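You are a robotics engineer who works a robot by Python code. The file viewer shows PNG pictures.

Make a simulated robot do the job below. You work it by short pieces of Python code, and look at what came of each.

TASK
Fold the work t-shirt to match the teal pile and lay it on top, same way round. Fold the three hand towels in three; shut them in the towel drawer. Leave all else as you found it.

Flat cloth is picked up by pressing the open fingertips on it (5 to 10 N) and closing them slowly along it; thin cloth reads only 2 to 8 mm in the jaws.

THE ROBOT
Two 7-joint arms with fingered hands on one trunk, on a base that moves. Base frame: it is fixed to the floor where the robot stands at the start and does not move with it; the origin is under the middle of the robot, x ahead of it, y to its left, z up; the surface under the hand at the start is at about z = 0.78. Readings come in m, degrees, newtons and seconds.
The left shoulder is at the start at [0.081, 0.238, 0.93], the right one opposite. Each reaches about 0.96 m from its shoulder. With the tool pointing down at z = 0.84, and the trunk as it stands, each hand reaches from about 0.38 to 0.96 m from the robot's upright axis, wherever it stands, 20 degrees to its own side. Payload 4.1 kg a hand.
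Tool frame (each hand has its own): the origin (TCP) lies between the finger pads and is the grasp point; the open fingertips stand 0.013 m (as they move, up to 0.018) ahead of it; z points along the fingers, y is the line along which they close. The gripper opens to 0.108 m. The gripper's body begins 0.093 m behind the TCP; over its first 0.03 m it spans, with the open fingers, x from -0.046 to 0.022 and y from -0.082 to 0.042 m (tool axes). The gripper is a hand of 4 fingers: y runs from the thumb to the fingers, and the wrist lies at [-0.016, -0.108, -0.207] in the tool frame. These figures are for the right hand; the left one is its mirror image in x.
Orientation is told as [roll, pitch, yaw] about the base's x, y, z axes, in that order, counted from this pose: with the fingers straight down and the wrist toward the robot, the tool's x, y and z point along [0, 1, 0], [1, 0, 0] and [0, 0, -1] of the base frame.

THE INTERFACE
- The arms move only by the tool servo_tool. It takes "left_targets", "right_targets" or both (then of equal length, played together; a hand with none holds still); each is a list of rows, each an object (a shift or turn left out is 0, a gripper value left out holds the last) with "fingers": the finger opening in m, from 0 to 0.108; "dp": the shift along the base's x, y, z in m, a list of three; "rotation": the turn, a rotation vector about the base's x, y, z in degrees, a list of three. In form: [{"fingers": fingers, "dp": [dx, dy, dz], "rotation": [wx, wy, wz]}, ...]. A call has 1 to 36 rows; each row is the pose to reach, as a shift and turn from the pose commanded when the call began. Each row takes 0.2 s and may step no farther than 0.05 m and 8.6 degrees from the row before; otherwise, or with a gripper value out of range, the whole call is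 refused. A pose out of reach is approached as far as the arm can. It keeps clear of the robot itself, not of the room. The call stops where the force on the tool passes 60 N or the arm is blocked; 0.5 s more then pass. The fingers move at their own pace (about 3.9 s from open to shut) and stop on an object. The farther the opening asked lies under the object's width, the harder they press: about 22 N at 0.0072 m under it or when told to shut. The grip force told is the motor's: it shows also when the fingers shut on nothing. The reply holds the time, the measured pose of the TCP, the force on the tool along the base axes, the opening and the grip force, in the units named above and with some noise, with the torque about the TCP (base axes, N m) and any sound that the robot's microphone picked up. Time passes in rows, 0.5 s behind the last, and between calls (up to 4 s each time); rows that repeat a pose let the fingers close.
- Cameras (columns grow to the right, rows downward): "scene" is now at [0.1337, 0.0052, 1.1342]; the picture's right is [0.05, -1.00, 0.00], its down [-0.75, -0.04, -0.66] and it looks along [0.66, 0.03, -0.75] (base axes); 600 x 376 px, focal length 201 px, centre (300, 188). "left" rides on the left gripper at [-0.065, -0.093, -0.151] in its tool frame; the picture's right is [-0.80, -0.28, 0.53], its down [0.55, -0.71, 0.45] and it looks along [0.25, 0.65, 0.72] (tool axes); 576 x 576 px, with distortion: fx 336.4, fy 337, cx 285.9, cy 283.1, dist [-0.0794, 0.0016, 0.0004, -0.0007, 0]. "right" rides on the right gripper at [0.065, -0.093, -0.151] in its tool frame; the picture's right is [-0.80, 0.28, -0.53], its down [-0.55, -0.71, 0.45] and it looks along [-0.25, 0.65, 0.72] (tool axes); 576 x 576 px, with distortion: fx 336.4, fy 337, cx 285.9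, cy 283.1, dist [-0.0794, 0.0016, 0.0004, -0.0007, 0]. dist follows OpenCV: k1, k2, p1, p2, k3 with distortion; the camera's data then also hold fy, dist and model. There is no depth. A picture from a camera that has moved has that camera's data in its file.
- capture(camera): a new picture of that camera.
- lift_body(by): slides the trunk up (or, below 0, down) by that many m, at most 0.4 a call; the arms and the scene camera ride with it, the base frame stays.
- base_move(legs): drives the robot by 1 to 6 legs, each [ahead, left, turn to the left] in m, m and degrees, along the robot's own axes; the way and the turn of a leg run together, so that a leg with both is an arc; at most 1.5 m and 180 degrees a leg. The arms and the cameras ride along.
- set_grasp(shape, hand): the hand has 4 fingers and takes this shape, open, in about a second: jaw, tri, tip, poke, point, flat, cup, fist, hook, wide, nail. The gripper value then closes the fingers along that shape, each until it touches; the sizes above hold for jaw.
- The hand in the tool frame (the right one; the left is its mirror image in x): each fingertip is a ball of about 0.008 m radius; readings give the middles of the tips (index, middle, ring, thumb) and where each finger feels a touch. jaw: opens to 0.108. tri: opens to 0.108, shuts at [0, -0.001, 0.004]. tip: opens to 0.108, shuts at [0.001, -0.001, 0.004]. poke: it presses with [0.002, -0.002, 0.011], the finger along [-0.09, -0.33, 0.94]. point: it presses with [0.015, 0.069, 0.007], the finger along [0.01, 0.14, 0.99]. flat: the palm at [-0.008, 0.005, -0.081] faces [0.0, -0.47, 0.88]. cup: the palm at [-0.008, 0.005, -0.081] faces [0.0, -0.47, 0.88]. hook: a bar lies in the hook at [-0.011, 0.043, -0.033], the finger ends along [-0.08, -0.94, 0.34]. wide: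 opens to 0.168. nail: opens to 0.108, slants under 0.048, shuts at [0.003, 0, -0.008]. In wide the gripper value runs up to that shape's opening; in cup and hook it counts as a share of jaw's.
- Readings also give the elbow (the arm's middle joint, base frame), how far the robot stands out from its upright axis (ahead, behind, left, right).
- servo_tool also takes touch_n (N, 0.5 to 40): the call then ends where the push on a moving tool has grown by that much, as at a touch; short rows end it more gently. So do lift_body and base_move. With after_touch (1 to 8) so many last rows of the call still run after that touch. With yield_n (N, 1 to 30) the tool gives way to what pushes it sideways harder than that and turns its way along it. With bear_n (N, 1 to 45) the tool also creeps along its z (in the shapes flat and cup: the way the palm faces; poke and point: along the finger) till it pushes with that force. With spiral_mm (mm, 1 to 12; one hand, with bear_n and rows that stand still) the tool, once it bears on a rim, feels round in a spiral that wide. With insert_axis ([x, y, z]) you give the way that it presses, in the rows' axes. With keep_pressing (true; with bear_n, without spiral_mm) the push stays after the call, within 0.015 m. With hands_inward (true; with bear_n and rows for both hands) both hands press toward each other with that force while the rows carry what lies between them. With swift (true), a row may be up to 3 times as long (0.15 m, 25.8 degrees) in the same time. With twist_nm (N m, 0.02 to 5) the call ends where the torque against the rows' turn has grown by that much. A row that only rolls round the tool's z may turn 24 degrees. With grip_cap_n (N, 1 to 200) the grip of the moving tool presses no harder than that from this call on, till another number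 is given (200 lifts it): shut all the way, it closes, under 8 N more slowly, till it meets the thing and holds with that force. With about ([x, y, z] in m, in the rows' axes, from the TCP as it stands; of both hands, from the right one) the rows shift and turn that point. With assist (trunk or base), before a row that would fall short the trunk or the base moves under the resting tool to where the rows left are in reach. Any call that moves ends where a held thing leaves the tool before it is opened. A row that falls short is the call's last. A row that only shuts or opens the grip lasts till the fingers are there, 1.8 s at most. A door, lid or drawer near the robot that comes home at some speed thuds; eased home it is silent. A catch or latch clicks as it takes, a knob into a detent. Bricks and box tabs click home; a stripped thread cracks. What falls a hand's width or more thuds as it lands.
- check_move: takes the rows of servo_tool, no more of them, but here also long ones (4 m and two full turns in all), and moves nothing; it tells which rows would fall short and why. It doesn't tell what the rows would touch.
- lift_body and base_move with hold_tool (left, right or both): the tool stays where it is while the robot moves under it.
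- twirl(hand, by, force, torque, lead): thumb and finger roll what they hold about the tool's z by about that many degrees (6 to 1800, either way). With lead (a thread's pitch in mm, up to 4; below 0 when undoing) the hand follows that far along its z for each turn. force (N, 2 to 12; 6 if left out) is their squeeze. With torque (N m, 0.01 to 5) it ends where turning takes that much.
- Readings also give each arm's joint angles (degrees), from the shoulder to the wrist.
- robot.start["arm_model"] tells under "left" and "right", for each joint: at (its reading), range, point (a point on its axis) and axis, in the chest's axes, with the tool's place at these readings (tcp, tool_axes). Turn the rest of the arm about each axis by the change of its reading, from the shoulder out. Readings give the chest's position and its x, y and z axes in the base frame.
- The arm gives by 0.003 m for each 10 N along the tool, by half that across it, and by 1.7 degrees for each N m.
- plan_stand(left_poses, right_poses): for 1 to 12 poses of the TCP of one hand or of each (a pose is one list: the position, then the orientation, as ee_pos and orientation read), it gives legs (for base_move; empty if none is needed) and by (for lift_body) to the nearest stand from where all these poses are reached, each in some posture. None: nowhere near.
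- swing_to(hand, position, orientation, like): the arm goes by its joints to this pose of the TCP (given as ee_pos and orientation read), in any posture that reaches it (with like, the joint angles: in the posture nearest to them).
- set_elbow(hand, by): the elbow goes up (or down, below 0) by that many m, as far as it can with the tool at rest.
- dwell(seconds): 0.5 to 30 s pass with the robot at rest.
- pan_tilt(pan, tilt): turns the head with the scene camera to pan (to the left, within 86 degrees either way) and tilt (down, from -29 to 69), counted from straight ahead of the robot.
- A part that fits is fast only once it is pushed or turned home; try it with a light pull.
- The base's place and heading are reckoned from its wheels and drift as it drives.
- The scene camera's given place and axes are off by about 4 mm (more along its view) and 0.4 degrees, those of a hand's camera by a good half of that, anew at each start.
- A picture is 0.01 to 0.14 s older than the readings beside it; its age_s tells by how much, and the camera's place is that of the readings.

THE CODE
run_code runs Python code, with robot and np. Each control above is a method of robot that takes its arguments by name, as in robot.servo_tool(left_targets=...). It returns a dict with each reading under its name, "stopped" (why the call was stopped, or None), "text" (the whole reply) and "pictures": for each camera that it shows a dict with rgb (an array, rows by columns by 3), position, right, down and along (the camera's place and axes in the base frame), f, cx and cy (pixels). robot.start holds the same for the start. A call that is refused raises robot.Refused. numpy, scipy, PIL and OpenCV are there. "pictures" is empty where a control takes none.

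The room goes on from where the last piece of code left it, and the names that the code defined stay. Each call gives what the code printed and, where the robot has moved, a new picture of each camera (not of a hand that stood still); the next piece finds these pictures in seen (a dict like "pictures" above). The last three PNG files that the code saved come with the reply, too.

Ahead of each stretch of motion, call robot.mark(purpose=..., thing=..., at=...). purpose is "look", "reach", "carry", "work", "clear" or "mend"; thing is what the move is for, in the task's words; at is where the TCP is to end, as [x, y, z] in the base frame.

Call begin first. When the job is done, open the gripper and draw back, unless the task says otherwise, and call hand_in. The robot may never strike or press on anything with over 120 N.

Request:
begin()

```text
The code runs in /workdir/runs/start0.
clock: 0.0
left_ee_pos: [0.4978, 0.3735, 0.8655]
left_orientation: [-0.1, 0.1, 0.0]
left_ft_force: [0.0, 0.0, 0.0]
left_moment: [0.0, 0.0, 0.0]
left_opening: 0.1077
left_grip_force: 0.1
left_shape: jaw
left_fingertips: [[-0.0092, 0.0619, 0.004], [0.0099, 0.0613, 0.0039], [0.0285, 0.0616, -0.0002], [0.0073, -0.0607, 0.0019]]
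left_joint angles: [30.7, 66.7, 8.0, 139.9, 72.0, -109.7, 51.8]
left_elbow: [0.233, 0.577, 0.831]
right_ee_pos: [0.6649, -0.1097, 0.8913]
right_orientation: [0.0, 0.1, -0.1]
right_ft_force: [0.0, 0.0, 0.0]
right_moment: [0.0, 0.0, 0.0]
right_opening: 0.1079
right_grip_force: 0.2
right_shape: jaw
right_fingertips: [[0.0088, 0.0614, 0.0044], [-0.0102, 0.0618, 0.0048], [-0.0287, 0.0621, 0.0], [-0.0067, -0.0613, 0.0024]]
right_joint angles: [81.5, 49.5, -53.0, 113.5, 62.4, -97.6, 74.3]
right_elbow: [0.428, -0.418, 0.969]
trunk travel left (down, up): [-0.434, 0.506]
robot x, y, heading: [-0.0028, 0.0021, -0.1]
stands out: [0.75, 0.29, 0.66, 0.49]
chest position: [0.0036, 0.0009, 0.9268]
chest axes: [[1.0, -0.0001, -0.0038], [0.0001, 1.0, -0.001], [0.0038, 0.001, 1.0]]
head pan, tilt: [3.0, 48.2]
at 0 s; pictures: scene, right, left
```

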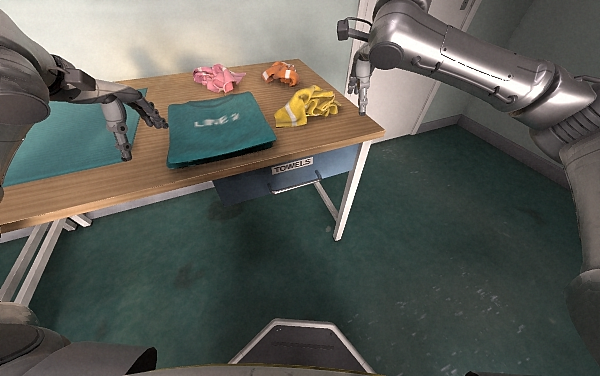

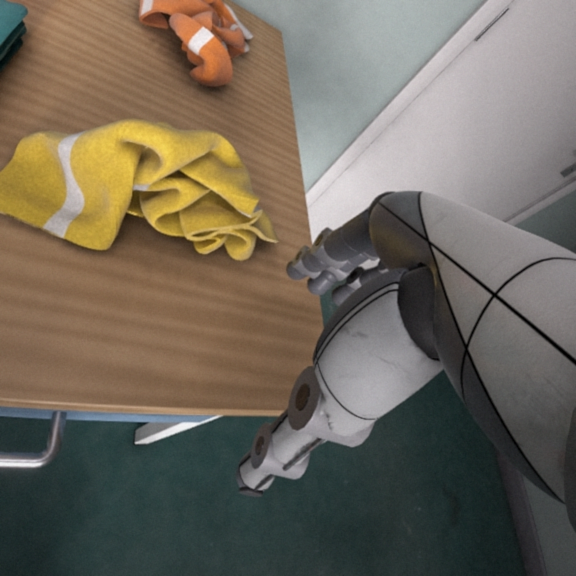

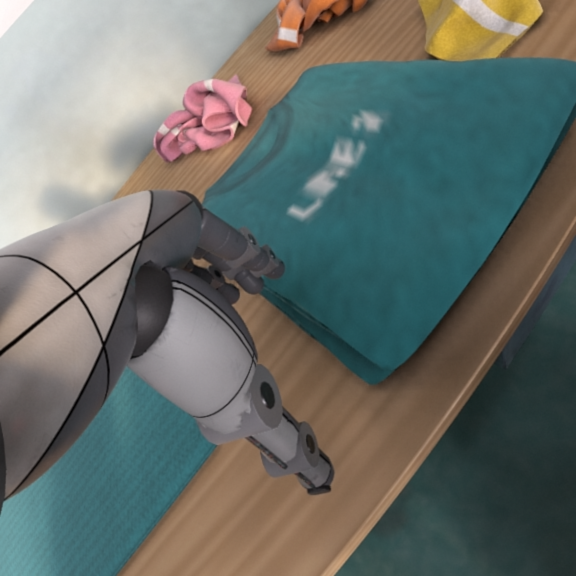

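```python
import numpy as np, cv2, json
from PIL import Image
print(robot.start.keys())
print(robot.start['text'])
p=robot.start['pictures']['scene']
print({k:v for k,v in p.items() if k!='rgb'})
Image.fromarray(p['rgb']).resize((1800,1128),Image.LANCZOS).save('s0.png')
print(json.dumps(robot.start['arm_model'],default=str)[:3000])
print([m for m in dir(robot) if not m.startswith('_')])
```

```text
dict_keys(['stopped', 'text', 'clock', 'left_ee_pos', 'left_orientation', 'left_ft_force', 'left_moment', 'left_opening', 'left_grip_force', 'left_shape', 'left_fingertips', 'left_joint angles', 'left_elbow', 'right_ee_pos', 'right_orientation', 'right_ft_force', 'right_moment', 'right_opening', 'right_grip_force', 'right_shape', 'right_fingertips', 'right_joint angles', 'right_elbow', 'trunk travel left (down, up)', 'robot x, y, heading', 'stands out', 'chest position', 'chest axes', 'head pan, tilt', 'pictures', 'arm_model'])
clock: 0.0
left_ee_pos: [0.4978, 0.3735, 0.8655]
left_orientation: [-0.1, 0.1, 0.0]
left_ft_force: [0.0, 0.0, 0.0]
left_moment: [0.0, 0.0, 0.0]
left_opening: 0.1077
left_grip_force: 0.1
left_shape: jaw
left_fingertips: [[-0.0092, 0.0619, 0.004], [0.0099, 0.0613, 0.0039], [0.0285, 0.0616, -0.0002], [0.0073, -0.0607, 0.0019]]
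left_joint angles: [30.7, 66.7, 8.0, 139.9, 72.0, -109.7, 51.8]
left_elbow: [0.233, 0.577, 0.831]
right_ee_pos: [0.6649, -0.1097, 0.8913]
right_orientation: [0.0, 0.1, -0.1]
right_ft_force: [0.0, 0.0, 0.0]
right_moment: [0.0, 0.0, 0.0]
right_opening: 0.1079
right_grip_force: 0.2
right_shape: jaw
right_fingertips: [[0.0088, 0.0614, 0.0044], [-0.0102, 0.0618, 0.0048], [-0.0287, 0.0621, 0.0], [-0.0067, -0.0613, 0.0024]]
right_joint angles: [81.5, 49.5, -53.0, 113.5, 62.4, -97.6, 74.3]
right_elbow: [0.428, -0.418, 0.969]
trunk travel left (down, up): [-0.434, 0.506]
robot x, y, heading: [-0.0028, 0.0021, -0.1]
stands out: [0.75, 0.29, 0.66, 0.49]
chest position: [0.0036, 0.0009, 0.9268]
chest axes: [[1.0, -0.0001, -0.0038], [0.0001, 1.0, -0.001], [0.0038, 0.001, 1.0]]
head pan, tilt: [3.0, 48.2]
{'position': array([0.1337, 0.0052, 1.1342]), 'right': array([ 5.210e-02, -9.986e-01,  8.000e-04]), 'down': array([-0.7474, -0.0395, -0.6632]), 'along': array([ 0.6624,  0.0339, -0.7484]), 'f': 201.2, 'cx': 300.0, 'cy': 188.0, 'age_s': 0.139}
{"left": {"at": [30.72, 66.73, 8.03, 139.89, 72.02, -109.73, 51.81], "range": [[-66.0, 170.0], [-23.0, 147.0], [-147.0, 147.0], [2.0, 144.0], [-164.0, 164.0], [-115.0, 115.0], [-172.0, 172.0]], "point": [[0.0664, 0.1647, 0.0007], [0.0775, 0.2374, 0.0037], [0.1157, 0.3399, -0.0314], [0.23, 0.5761, -0.0945], [0.2831, 0.5138, -0.0206], [0.3817, 0.3878, 0.1498], [0.415, 0.3879, 0.1061]], "axis": [[0.0011, -0.955, -0.2965], [0.8578, -0.1514, 0.4912], [-0.3327, -0.892, 0.3059], [0.5078, -0.4428, -0.739], [-0.2575, 0.7405, -0.6207], [-0.6252, -0.6175, -0.4773], [-0.6066, -0.0004, 0.795]], "slides": [false, false, false, false, false, false, false], "tcp": [0.4911, 0.3718, -0.0565], "tool_axes": [[0.0006, 1.0, 0.0009], [1.0, -0.0006, 0.006], [0.006, 0.0009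, -1.0]]}, "right": {"at": [81.48, 49.51, -52.96, 113.53, 62.42, -97.61, 74.29], "range": [[-66.0, 170.0], [-23.0, 147.0], [-147.0, 147.0], [2.0, 144.0], [-164.0, 164.0], [-115.0, 115.0], [-172.0, 172.0]], "point": [[0.0664, -0.1666, 0.0004], [0.0879, -0.2347, 0.0181], [0.1839, -0.2976, 0.0228], [0.4239, -0.4192, 0.0437], [0.4686, -0.3242, 0.0773], [0.5486, -0.1279, 0.1759], [0.582, -0.1279, 0.1322]], "axis": [[-0.0011, -0.9556, 0.2946], [-0.1445, -0.2913, -0.9457], [0.8356, -0.5479, 0.0411], [-0.204, -0.2398, 0.9492], [0.1341, 0.9536, 0.2697], [0.7651, -0.2726, 0.5833], [0.6065, 0.0008, -0.7951]], "slides": [false, false, false, false, false, false, false], "tcp": [0.6581, -0.1115, -0.0304], "tool_axes": [[0.0011, 1.0, 0.0018], [1.0, -0.0011, 0.0059], [0.0059, 0.0018, -1.0]]}}
['Refused', 'start']
at 0 s; pictures: s0.png
```

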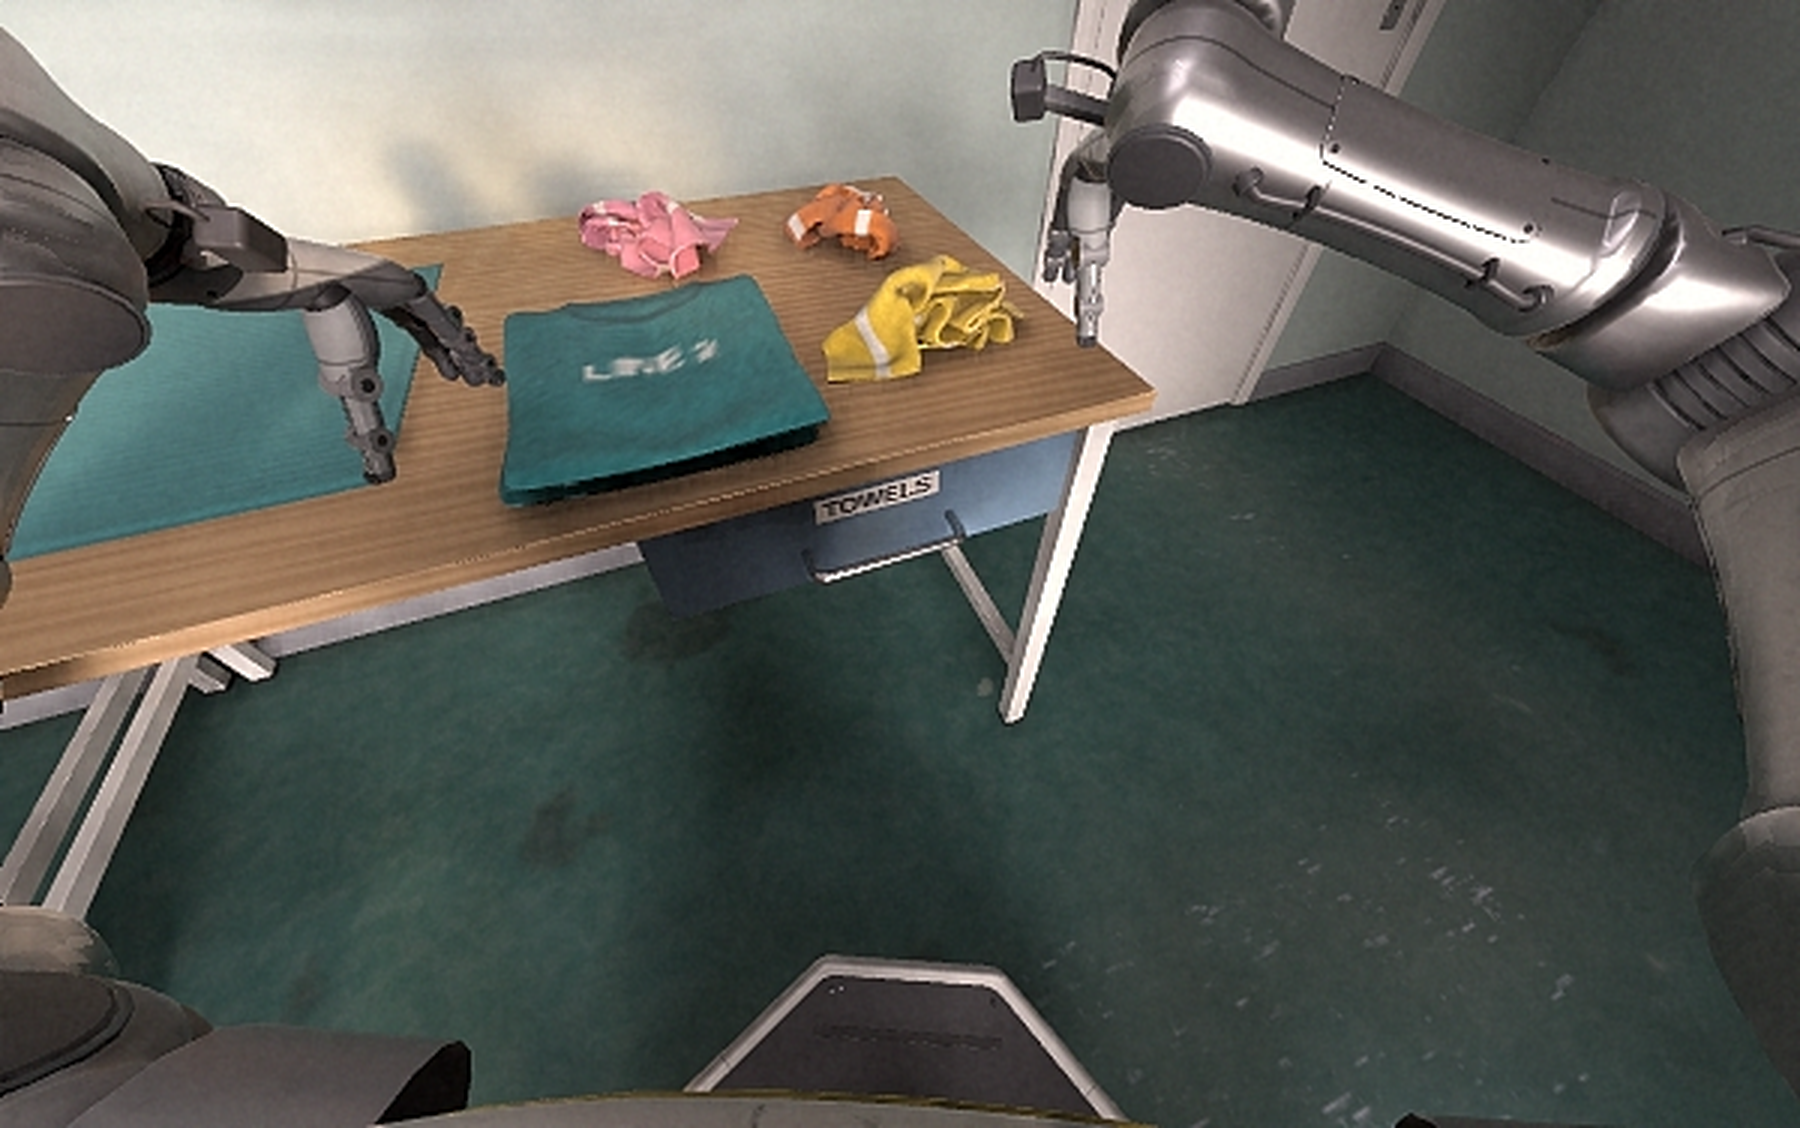

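```python
def save(p,name,s=3,crop=None):
    im=Image.fromarray(p['rgb'])
    if crop: im=im.crop(crop)
    im.resize((int(im.width*s),int(im.height*s)),Image.LANCZOS).save(name)
P0=robot.start['pictures']
robot.mark(purpose='look',thing='work t-shirt',at=[0.4978,0.3735,0.8655])
r=robot.pan_tilt(pan=55,tilt=35)
c=robot.capture(camera='scene')
print(c['text'])
P1=c['pictures']['scene']
save(P1,'s1.png')
```

```text
taken
at 2 s; pictures: scene, s1.png
```

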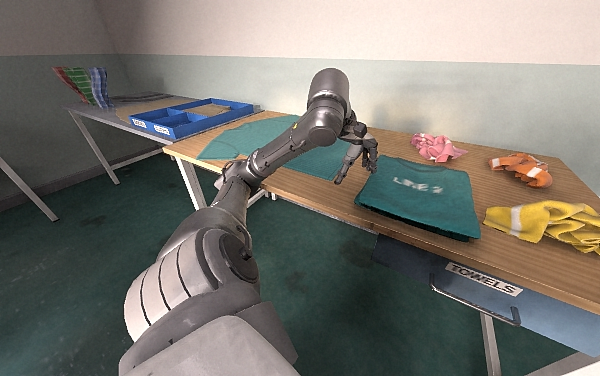

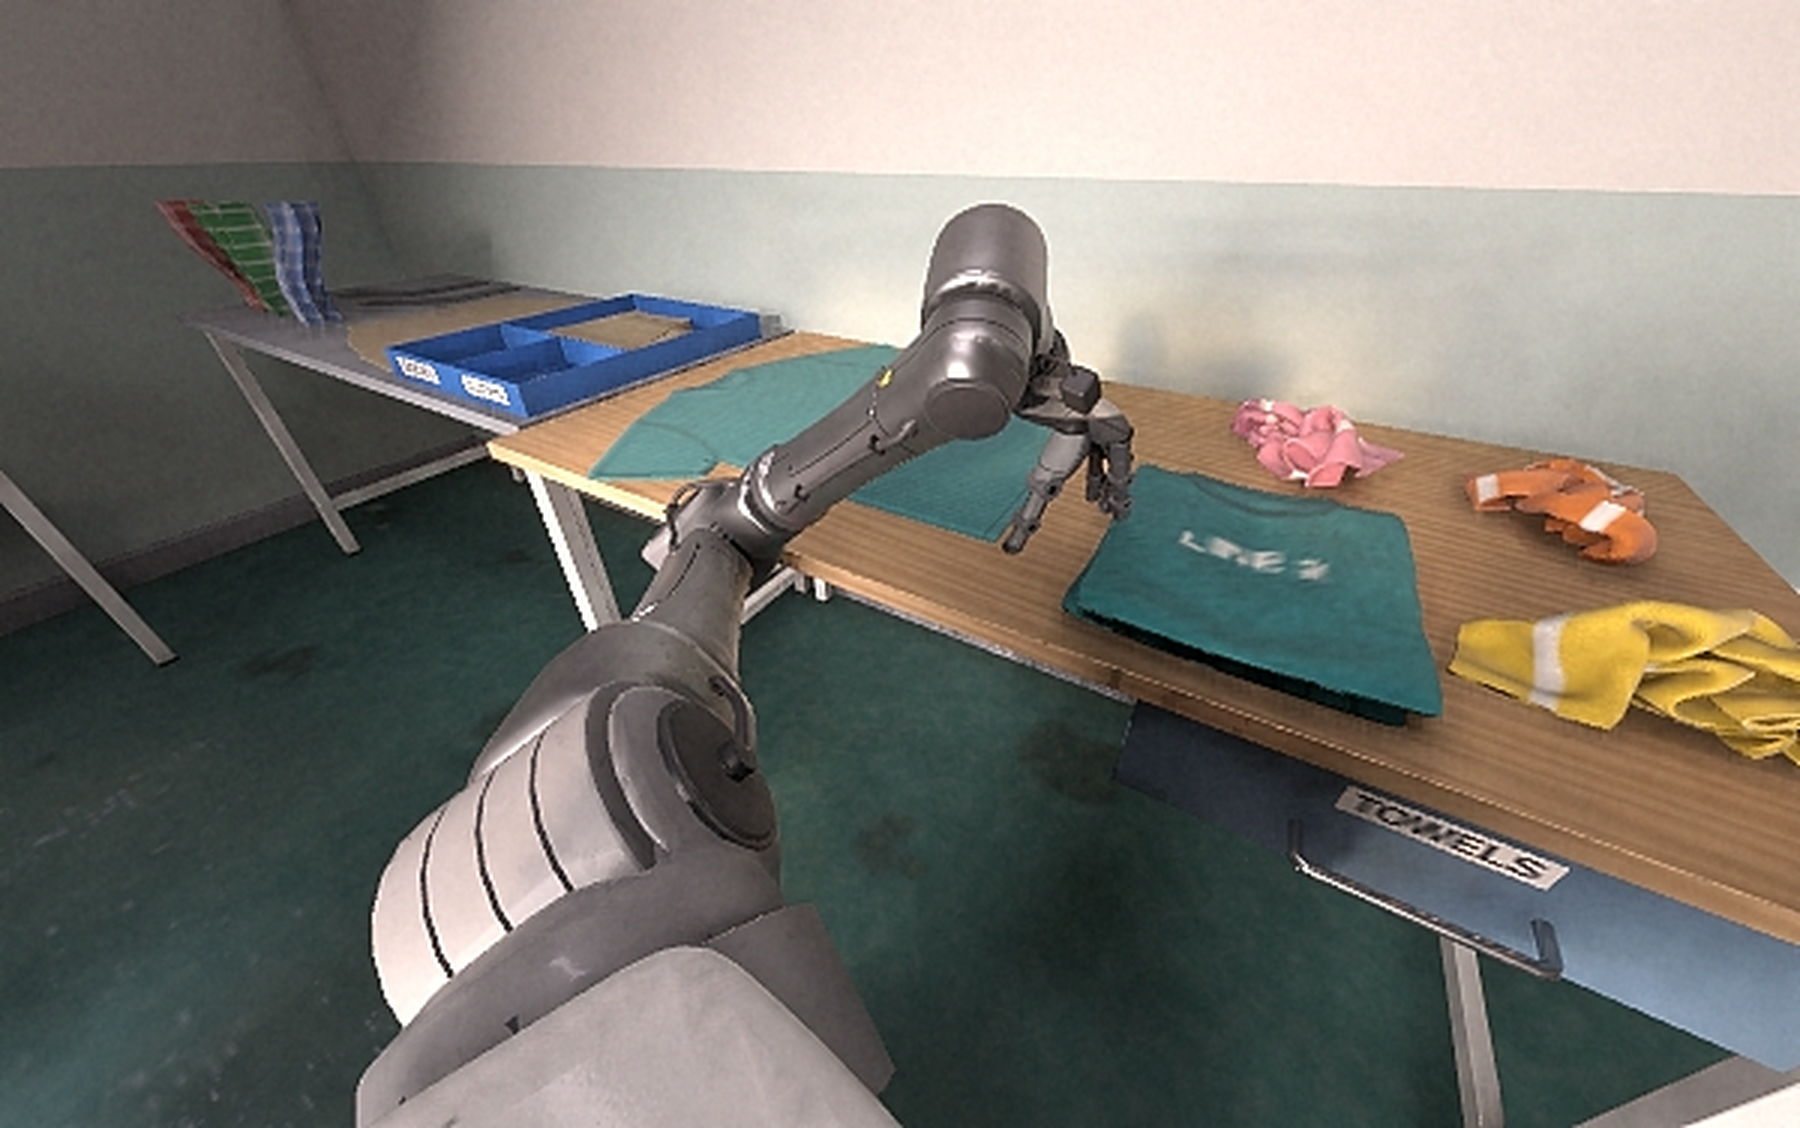

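```python
def proj(p,X):
    X=np.asarray(X,float); d=X-np.array(p['position'])
    x=d@np.array(p['right']); y=d@np.array(p['down']); z=d@np.array(p['along'])
    z=np.where(z>1e-3,z,np.nan)
    a=x/z;b=y/z
    if 'dist' in p:
        k1,k2,p1,p2,k3=p['dist']; r2=a*a+b*b
        r2=np.where(r2<3.5,r2,np.nan)
        f=1+k1*r2+k2*r2**2+k3*r2**3
        a,b=a*f+2*p1*a*b+p2*(r2+2*a*a), b*f+p1*(r2+2*b*b)+2*p2*a*b
    return np.stack([p['cx']+p['f']*a,p['cy']+p.get('fy',p['f'])*b],-1)
def ray(p,u,v):
    a=(u-p['cx'])/p['f']; b=(v-p['cy'])/p.get('fy',p['f'])
    if 'dist' in p:
        K=np.array([[p['f'],0,p['cx']],[0,p.get('fy',p['f']),p['cy']],[0,0,1]])
        a,b=cv2.undistortPointsIter(np.array([[[u,v]]],float),K,np.array(p['dist'],float),None,None,(3,50,1e-9))[0,0] if hasattr(cv2,'undistortPointsIter') else cv2.undistortPoints(np.array([[[u,v]]],float),K,np.array(p['dist'],float))[0,0]
    d=a*np.array(p['right'])+b*np.array(p['down'])+np.array(p['along'])
    return np.array(p['position']),d/np.linalg.norm(d)
def bp(p,u,v,z=0.78):
    o,d=ray(p,u,v); return o+d*(z-o[2])/d[2]
def tri(*obs):
    A=np.zeros((3,3));b=np.zeros(3)
    for p,u,v in obs:
        o,d=ray(p,u,v);M=np.eye(3)-np.outer(d,d);A+=M;b+=M@o
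    X=np.linalg.solve(A,b)
    return X,[float(np.linalg.norm(np.cross(X-ray(p,u,v)[0],ray(p,u,v)[1]))) for p,u,v in obs]
np.set_printoptions(precision=4,suppress=True,linewidth=160)
print({k:v for k,v in P0['right'].items() if k!='rgb'})
s=P0['scene']
for n,(u,v) in dict(FR=(1153,394),F2=(0,670),BR=(893,178),B2=(350,245),F3=(600,529)).items(): print(n,bp(s,u/3,v/3))
for n,(u,v) in dict(FL=(488,444),BL=(795,333),BR=(1673,473),F=(1800,913)).items(): print(n,bp(P1,u/3,v/3))
print(tri((s,1153/3,394/3),(P0['right'],322,411)))
print(tri((s,893/3,178/3),(P0['right'],281,33)))
```

```text
{'position': array([ 0.5717, -0.0455,  1.0429]), 'right': array([ 0.2818, -0.7985,  0.5322]), 'down': array([-0.7071, -0.5477, -0.4474]), 'along': array([ 0.6486, -0.2501, -0.7188]), 'f': 336.4, 'cx': 285.9, 'cy': 283.1, 'fy': 337.0, 'dist': array([-0.0794,  0.0016,  0.0004, -0.0007,  0.    ]), 'model': 'radial', 'age_s': 0.122}
FR [ 0.6983 -0.2305  0.78  ]
F2 [0.3192 0.6252 0.78  ]
BR [1.3786 0.0825 0.78  ]
B2 [1.0311 0.8624 0.78  ]
F3 [0.4727 0.2707 0.78  ]
FL [0.0815 1.1247 0.78  ]
BL [0.7494 1.4303 0.78  ]
BR [1.3915 0.0811 0.78  ]
F [ 0.6375 -0.0875  0.78  ]
(array([ 0.7051, -0.2291,  0.7729]), [0.005120833770198086, 0.005120833770198005])
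(array([1.4041, 0.0851, 0.7764]), [0.0036681145760486334, 0.0036681145760484265])
at 2 s; pictures: none, as the robot has not moved
```

```python
TH=np.radians(24.4); TO=np.array([0.701,-0.230]); ZT=0.778
def T2B(u,v,z=None):
    u=np.asarray(u,float);v=np.asarray(v,float)
    z=ZT if z is None else z
    return np.stack([TO[0]+u*np.cos(TH)-v*np.sin(TH),TO[1]+u*np.sin(TH)+v*np.cos(TH),np.zeros_like(u)+z],-1)
def B2T(X):
    X=np.asarray(X,float); dx=X[...,0]-TO[0];dy=X[...,1]-TO[1]
    return np.stack([dx*np.cos(TH)+dy*np.sin(TH),-dx*np.sin(TH)+dy*np.cos(TH),X[...,2]],-1)
def top(p,name,ur=(-0.1,0.85),vr=(-0.1,1.6),z=None,ppm=1000,grid=0.1,marks=()):
    us=np.arange(ur[1],ur[0],-1/ppm); vs=np.arange(vr[1],vr[0],-1/ppm)
    V,U=np.meshgrid(vs,us)
    uv=proj(p,T2B(U,V,z)); uv=np.nan_to_num(uv,nan=-10).astype(np.float32)
    im=cv2.remap(p['rgb'],uv[...,0]-0.5,uv[...,1]-0.5,cv2.INTER_CUBIC)
    if grid:
        ov=im.copy()
        for u in np.arange(np.ceil(ur[0]/grid)*grid,ur[1],grid):
            y=int(round((ur[1]-u)*ppm)); cv2.line(ov,(0,y),(im.shape[1],y),(255,255,255),1); cv2.putText(im,'%.2f'%u,(2,y-2),0,0.45,(255,255,0),1);cv2.putText(ov,'%.2f'%u,(2,y-2),0,0.45,(255,255,0),1)
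        for v in np.arange(np.ceil(vr[0]/grid)*grid,vr[1],grid):
            x=int(round((vr[1]-v)*ppm)); cv2.line(ov,(x,0),(x,im.shape[0]),(255,255,255),1); cv2.putText(im,'%.2f'%v,(x+2,12),0,0.45,(255,255,0),1);cv2.putText(ov,'%.2f'%v,(x+2,12),0,0.45,(255,255,0),1)
        im=cv2.addWeighted(im,0.7,ov,0.3,0)
    for m in marks:
        cv2.circle(im,(int((vr[1]-m[1])*ppm),int((ur[1]-m[0])*ppm)),4,(255,0,0),1)
    if name: Image.fromarray(im).save(name)
    return im
top(P0['scene'],'t0.png');top(P1,'t1.png')
save(P1,'c1.png',6,(40,50,290,170))
```

```text
at 2 s; pictures: t0.png, t1.png, c1.png
```

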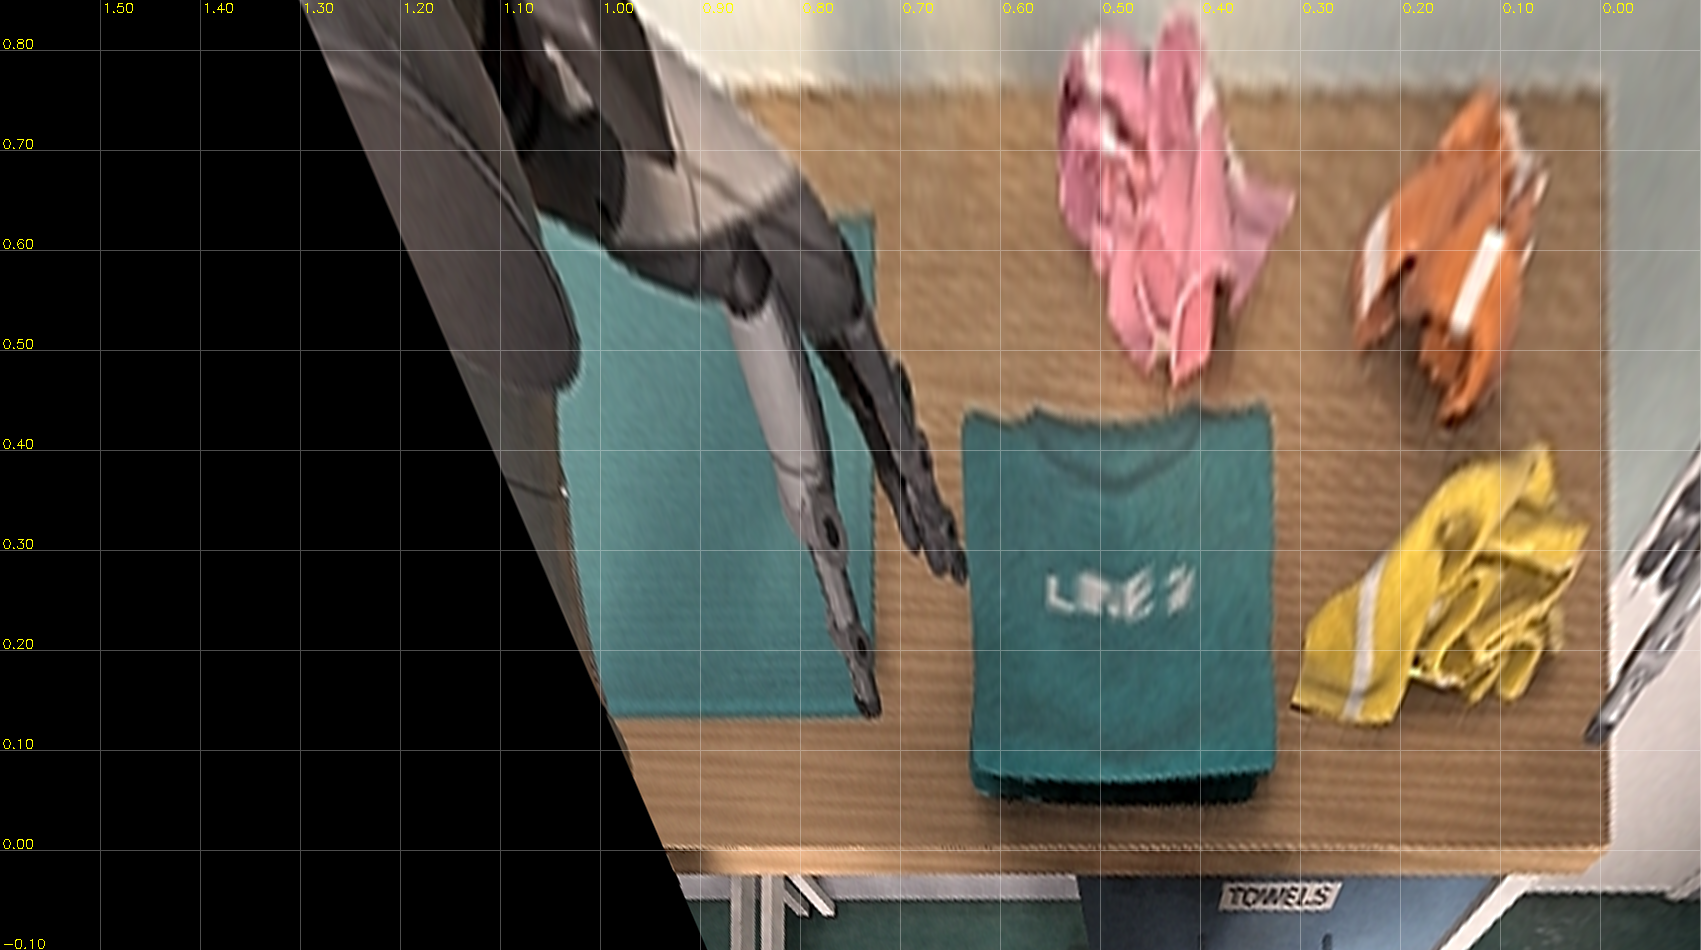

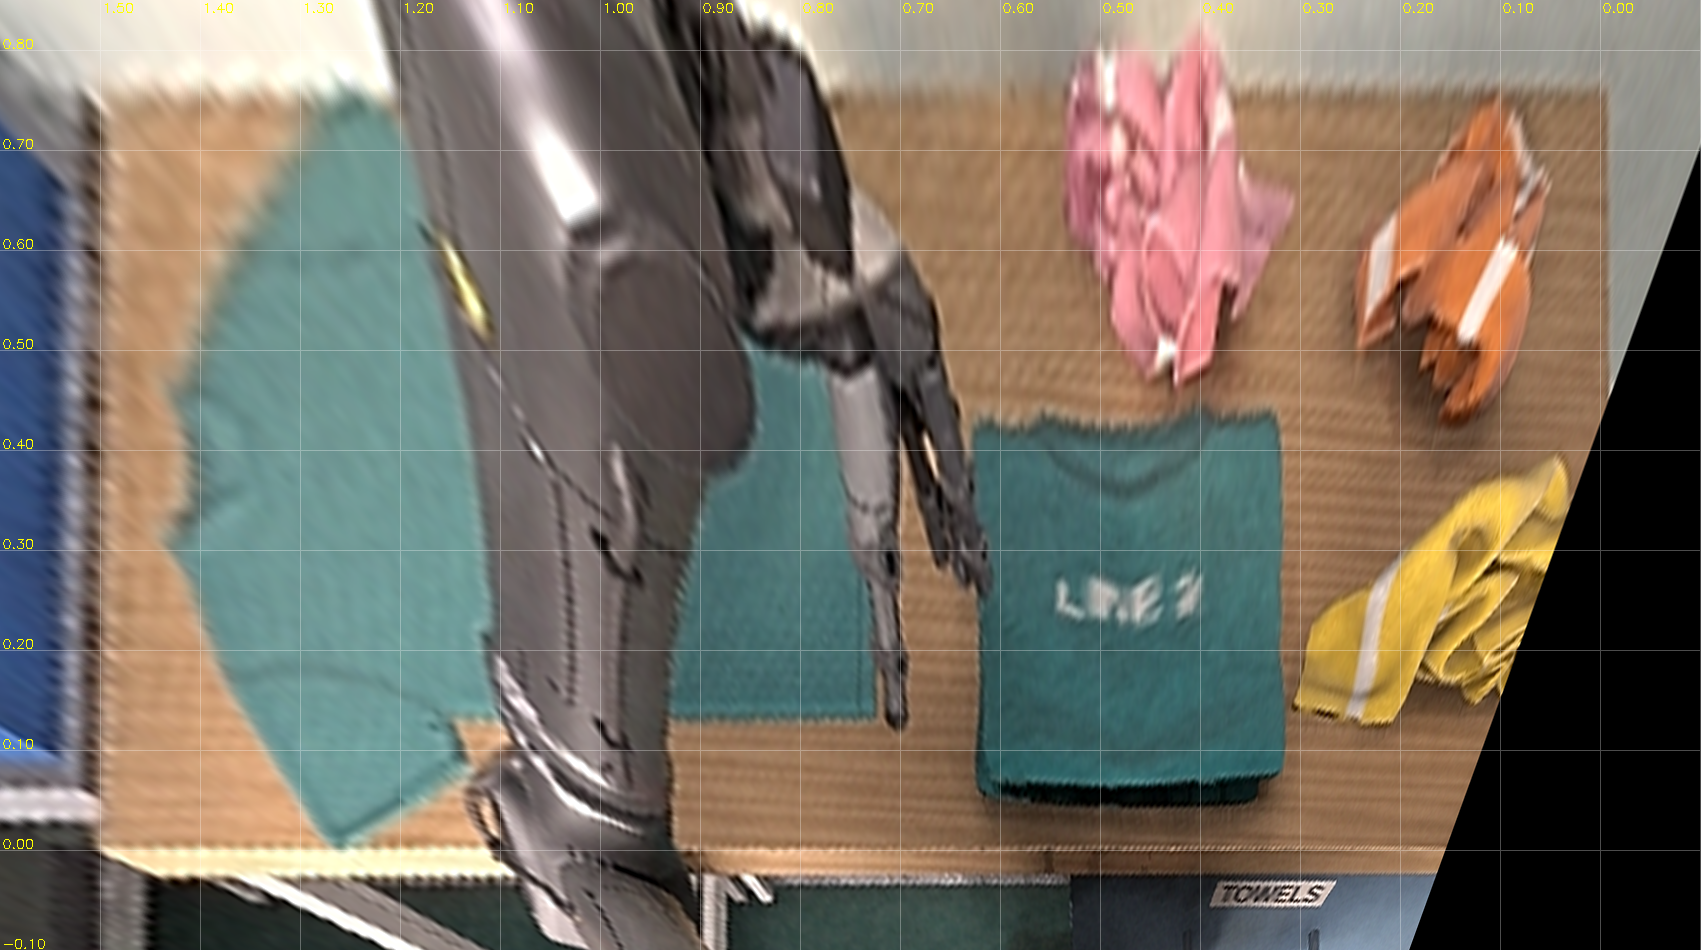

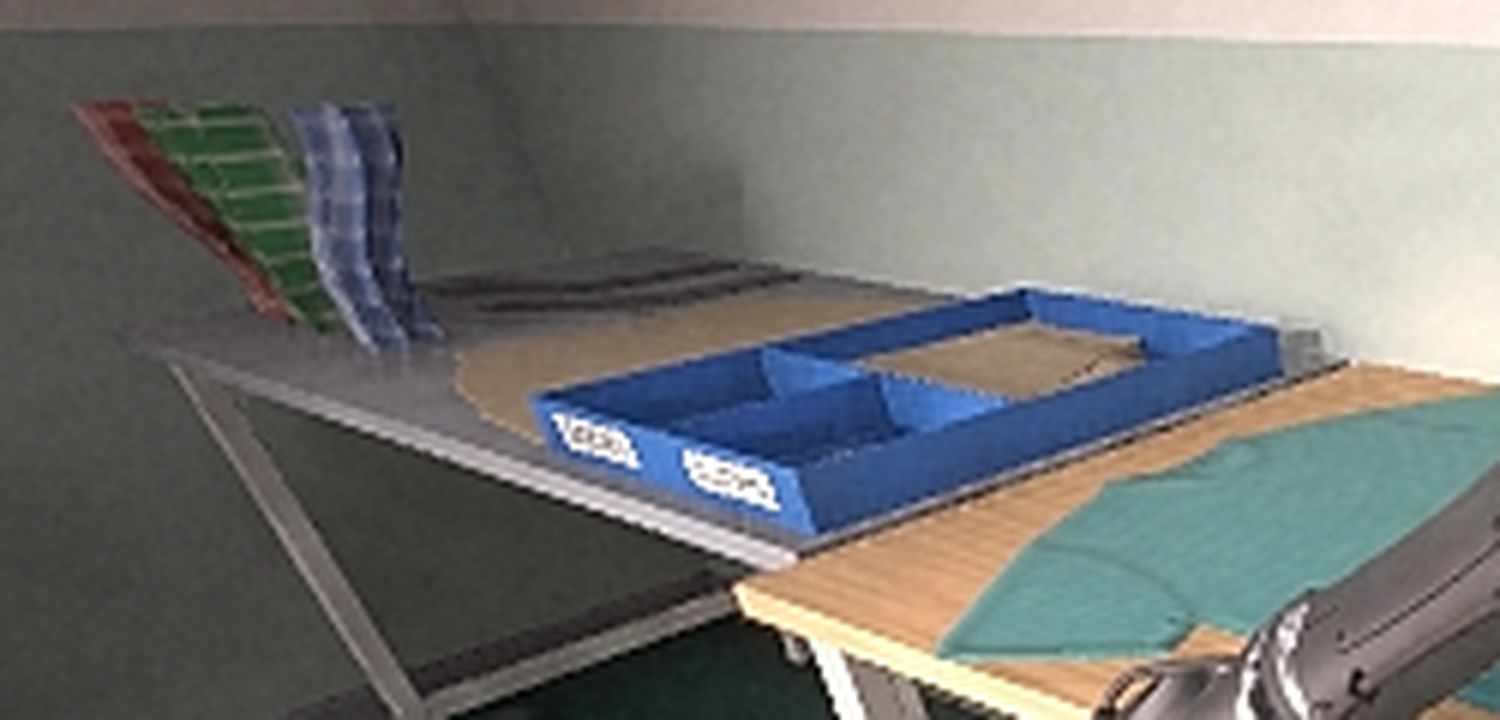

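```python
L=P0['left'];R=P0['right']
for n,a,b in [('NL',(503/3,489/3),(390,371)),('FR',(752/3,277/3),(304,71)),('Lchar',(586/3,379/3),(302,219)),('2',(716/3,343/3),(378,113))]:
    X,e=tri((s,*a),(L,*b)); print(n,B2T(X),e)
X,e=tri((s,830/3,417/3),(R,25,12),(P1,1442/3,713/3)); print('NR',B2T(X),e)
for z in (0.15,0.25,0.35): print(z,bp(s,822/3,957/3,z),bp(s,1000/3,968/3,z),bp(s,685/3,1090/3,z))
print('leg',B2T(bp(s,1012/3,722/3,0)),B2T(bp(s,265/3,680/3,0)),B2T(bp(s,220/3,692/3,0)))
print('robot',B2T([0,0,0]))
top(L,'t0.png',ur=(-0.05,0.5),vr=(0.25,0.8),z=0.805,ppm=1600,grid=0.05)
top(s,'t1.png',ur=(-0.05,0.5),vr=(0.25,0.8),z=0.805,ppm=1600,grid=0.05)
save(L,'c1.png',3,(180,40,576,400))
```

```text
NL [0.0323 0.6081 0.8157] [0.0010680469279486743, 0.0010680469279486485]
FR [0.3848 0.3366 0.8019] [0.0031610652879162007, 0.0031610652879162982]
Lchar [0.1861 0.5422 0.8106] [8.598948536421081e-05, 8.598948536435998e-05]
2 [0.189  0.4131 0.8184] [0.002781443037880012, 0.002781443037880006]
NR [0.1077 0.3127 0.8291] [0.05765034538510649, 0.11336191224399249, 0.055954625442408264]
0.15 [0.2747 0.1196 0.15  ] [ 0.2747 -0.1252  0.15  ] [0.1282 0.2687 0.15  ]
0.25 [0.2603 0.108  0.25  ] [ 0.2604 -0.112   0.25  ] [0.1287 0.2419 0.25  ]
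0.35 [0.246  0.0964 0.35  ] [ 0.246  -0.0987  0.35  ] [0.1293 0.2152 0.35  ]
leg [0.0321 0.0252 0.    ] [0.7027 1.4693 0.    ] [0.703  1.5495 0.    ]
robot [-0.5434  0.499   0.    ]
at 2 s; pictures: t0.png, t1.png, c1.png
```

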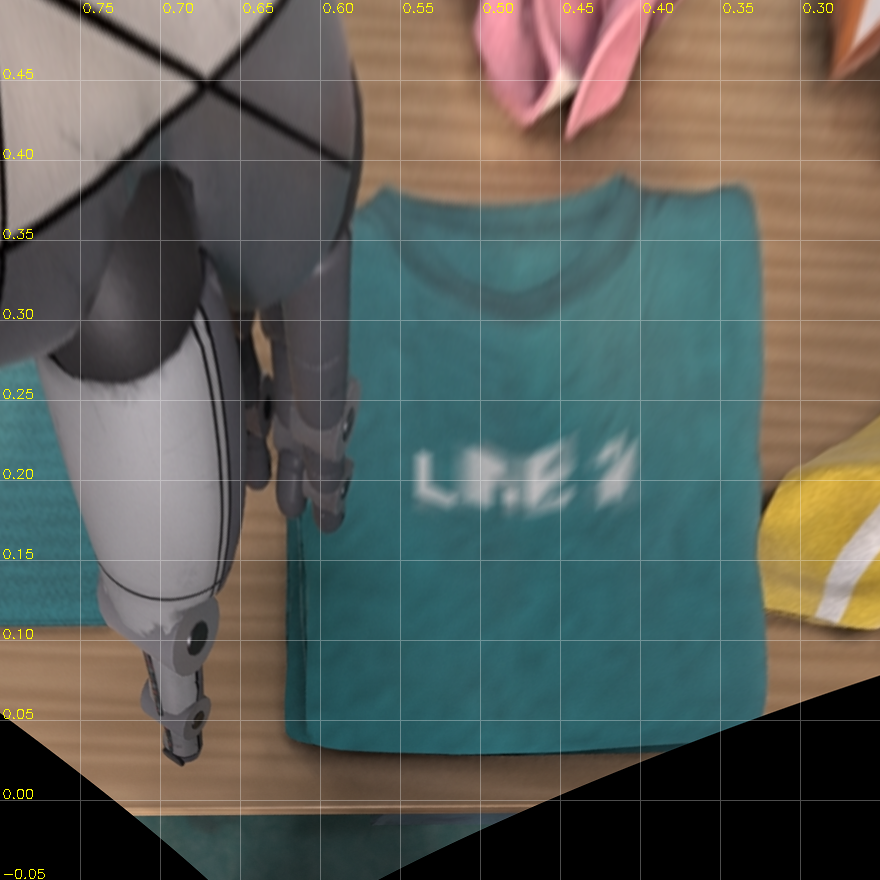

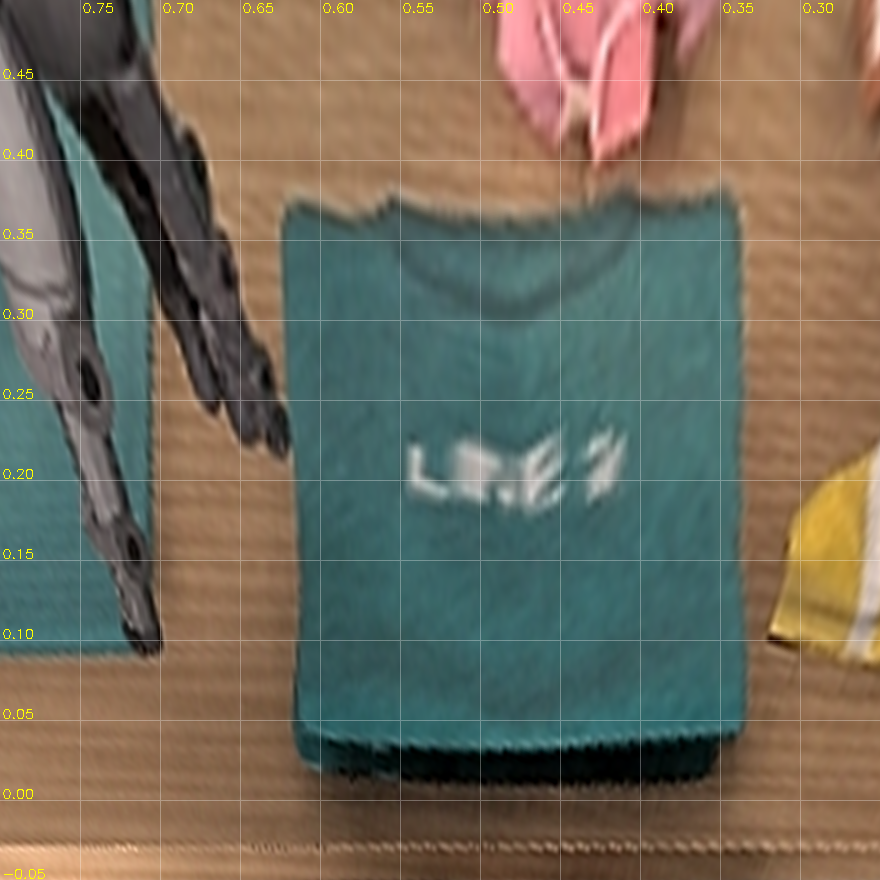

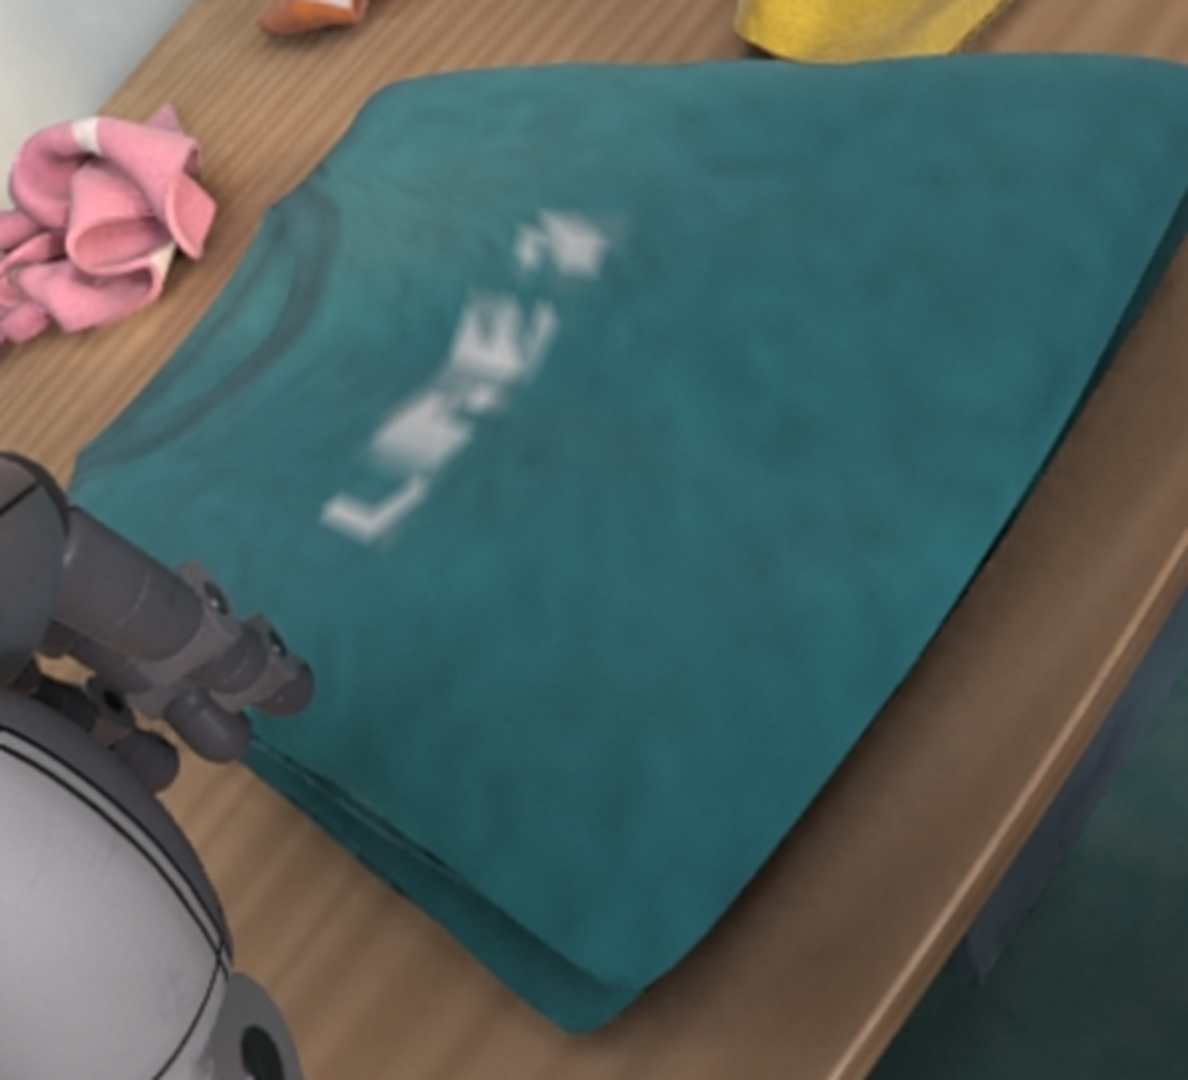

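```python
from scipy.spatial.transform import Rotation as Rot, Slerp
from scipy.optimize import least_squares
from scipy.interpolate import PchipInterpolator
R0=np.array([[0,1,0],[1,0,0],[0,0,-1.]]).T
def o2R(o): return Rot.from_euler('xyz',o,degrees=True).as_matrix()@R0
def R2o(R): return Rot.from_matrix(R@R0.T).as_euler('xyz',degrees=True)
AM=robot.start['arm_model']
def fk(h,q):
    m=AM[h];R=np.eye(3);t=np.zeros(3);pts=[]
    for i in range(7):
        p=np.array(m['point'][i]);a=np.array(m['axis'][i]);a=a/np.linalg.norm(a)
        pts.append(R@p+t)
        Ri=Rot.from_rotvec(a*np.radians(q[i]-m['at'][i])).as_matrix()
        t=R@(p-Ri@p)+t;R=R@Ri
    return R@np.array(m['tcp'])+t,R@np.array(m['tool_axes']).T,pts
def ik(h,p,R,q0=None,w=2e-4):
    rg=np.array(AM[h]['range']);q0=np.array(AM[h]['at'] if q0 is None else q0,float)
    q0=np.clip(q0,rg[:,0]+2.1,rg[:,1]-2.1);mid=rg.mean(1);half=(rg[:,1]-rg[:,0])/2
    def f(q):
        a,b,_=fk(h,q);return np.r_[a-p,0.2*Rot.from_matrix(b@R.T).as_rotvec(),w*10*((q-mid)/half)**3]
    r=least_squares(f,q0,bounds=(rg[:,0]+2,rg[:,1]-2),max_nfev=60)
    return r.x,np.linalg.norm(r.fun[:6])
import time;t=time.time()
for hgt in (0.2,0.3):
  print('lift',hgt)
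  for y in (0.1,0.25):
    for yaw in (-90,-45,0,45,90):
        s_=''
        for x in np.arange(0.25,1.01,0.05):
            q,e=ik('left',np.array([x,y,0.79-0.927-hgt]),o2R([0,0,yaw]))
            s_+='#' if e<0.003 else '.'
        print(y,yaw,s_)
print(time.time()-t)
```

```text
lift 0.2
0.1 -90 ...########.....
0.1 -45 ....#########...
0.1 0 ..############..
0.1 45 ....#########...
0.1 90 ........###.....
0.25 -90 ...########.....
0.25 -45 ....#########...
0.25 0 ....##########..
0.25 45 ..##.########...
0.25 90 .......#####....
lift 0.3
0.1 -90 .##########.....
0.1 -45 ..##########....
0.1 0 #############...
0.1 45 ############....
0.1 90 #......###......
0.25 -90 .##########.....
0.25 -45 ############....
0.25 0 ..###########...
0.25 45 #############...
0.25 90 #.....#####.....
16.59019422531128
at 2 s; pictures: none, as the robot has not moved
```

```python
S={'r':robot.start}
def upd(r,show=True):
    S['r']=r
    if show: rep()
    return r
def cur(h):
    r=S['r'];return np.array(r[h+'_ee_pos']),o2R(r[h+'_orientation'])
def rep():
    r=S['r'];out='t=%.1f stop=%s'%(r['clock'],r['stopped'])
    for h in('left','right'):
        o=R2o(Rot.from_euler('z',-TH).as_matrix()@cur(h)[1])
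        out+='\n  %s T%s o%s F%s op %.4f g %.1f'%(h[0],B2T(r[h+'_ee_pos']),np.round(o,1),r[h+'_ft_force'],r[h+'_opening'],r[h+'_grip_force'])
    known=('clock','left_','right_','trunk travel','robot x','stands out','chest','head pan')
    extra=[l for l in r['text'].split('\n') if not l.startswith(known) or 'touch' in l]
    print(out,*extra,sep='\n  ')
def RT(o): return Rot.from_euler('z',TH).as_matrix()@o2R(o)
def base_T():
    x,y,h=S['r']['robot x, y, heading'];b=B2T([x,y,0]);return np.array([b[0],b[1],h-np.degrees(TH)])
def leg_to(u,v,hd=0,frm=None):
    b=base_T() if frm is None else frm;th=np.radians(hd-b[2]);a=np.radians(b[2])
    d=np.array([[np.cos(a),np.sin(a)],[-np.sin(a),np.cos(a)]])@np.array([u-b[0],v-b[1]])
    if abs(th)>1e-4:
        V=np.array([[np.sin(th),-(1-np.cos(th))],[1-np.cos(th),np.sin(th)]])/th; d=np.linalg.solve(V,d)
    return [float(d[0]),float(d[1]),float(np.degrees(th))]
robot.mark(purpose='reach',thing='work t-shirt',at=T2B(0.06,1.22,0.95).tolist())
upd(robot.lift_body(by=0.28))
lg=leg_to(-0.40,1.0,0);print(lg)
upd(robot.base_move(legs=[lg]))
print(base_T());print(S['r']['text'])
upd(robot.pan_tilt(pan=0,tilt=50),False)
def snap(cam='scene'): return robot.capture(camera=cam)['pictures'][cam]
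p=snap();top(p,'t0.png');save(p,'s0.png')
```

```text
t=5.5 stop=None
  l T[0.0646 0.6339 1.145 ] o[ -0.1   0.2 -24.4] F[0.5, 0.6, 2.7] op 0.1077 g 0.0
  r T[0.0176 0.1243 1.1707] o[ -0.1   0.2 -24.5] F[0.3, -0.4, 0.3] op 0.1079 g 0.0
[0.03639084059065583, 0.5212915161522681, 24.5]
t=8.7 stop=None
  l T[0.0877 1.369  1.1464] o[0.  0.1 0.7] F[0.3, 0.5, 1.3] op 0.1077 g 0.1
  r T[0.2611 0.8877 1.171 ] o[0.  0.2 0.7] F[-0.5, 0.6, -0.5] op 0.1079 g 0.0
[-0.4064  0.9909  0.6   ]
clock: 8.7
left_ee_pos: [0.2153, 1.0529, 1.1464]
left_orientation: [0.0, 0.1, 25.1]
left_ft_force: [0.3, 0.5, 1.3]
left_moment: [-0.19, 0.18, 0.04]
left_opening: 0.1077
left_grip_force: 0.1
left_shape: jaw
left_fingertips: [[-0.0092, 0.0619, 0.004], [0.0099, 0.0613, 0.0039], [0.0285, 0.0616, -0.0002], [0.0073, -0.0607, 0.0019]]
left_joint angles: [31.0, 67.0, 8.0, 139.9, 72.5, -109.8, 52.1]
left_elbow: [-0.112, 1.127, 1.112]
right_ee_pos: [0.5721, 0.6863, 1.171]
right_orientation: [0.0, 0.2, 25.1]
right_ft_force: [-0.5, 0.6, -0.5]
right_moment: [-0.12, -0.08, -0.08]
right_opening: 0.1079
right_grip_force: 0.0
right_shape: jaw
right_fingertips: [[0.0088, 0.0614, 0.0044], [-0.0102, 0.0618, 0.0048], [-0.0287, 0.0621, 0.0], [-0.0067, -0.0613, 0.0024]]
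right_joint angles: [81.6, 49.7, -52.9, 113.6, 62.7, -97.7, 74.3]
right_elbow: [0.487, 0.307, 1.249]
trunk travel left (down, up): [-0.712, 0.228]
robot x, y, heading: [-0.0784, 0.5045, 25.0]
stands out: [0.75, 0.29, 0.66, 0.49]
chest position: [-0.0734, 0.5066, 1.2055]
chest axes: [[0.9052, 0.425, -0.004], [-0.425, 0.9052, 0.0004], [0.0038, 0.0013, 1.0]]
head pan, tilt: [55.1, 35.0]
at 10 s; pictures: scene, right, left, t0.png, s0.png
```

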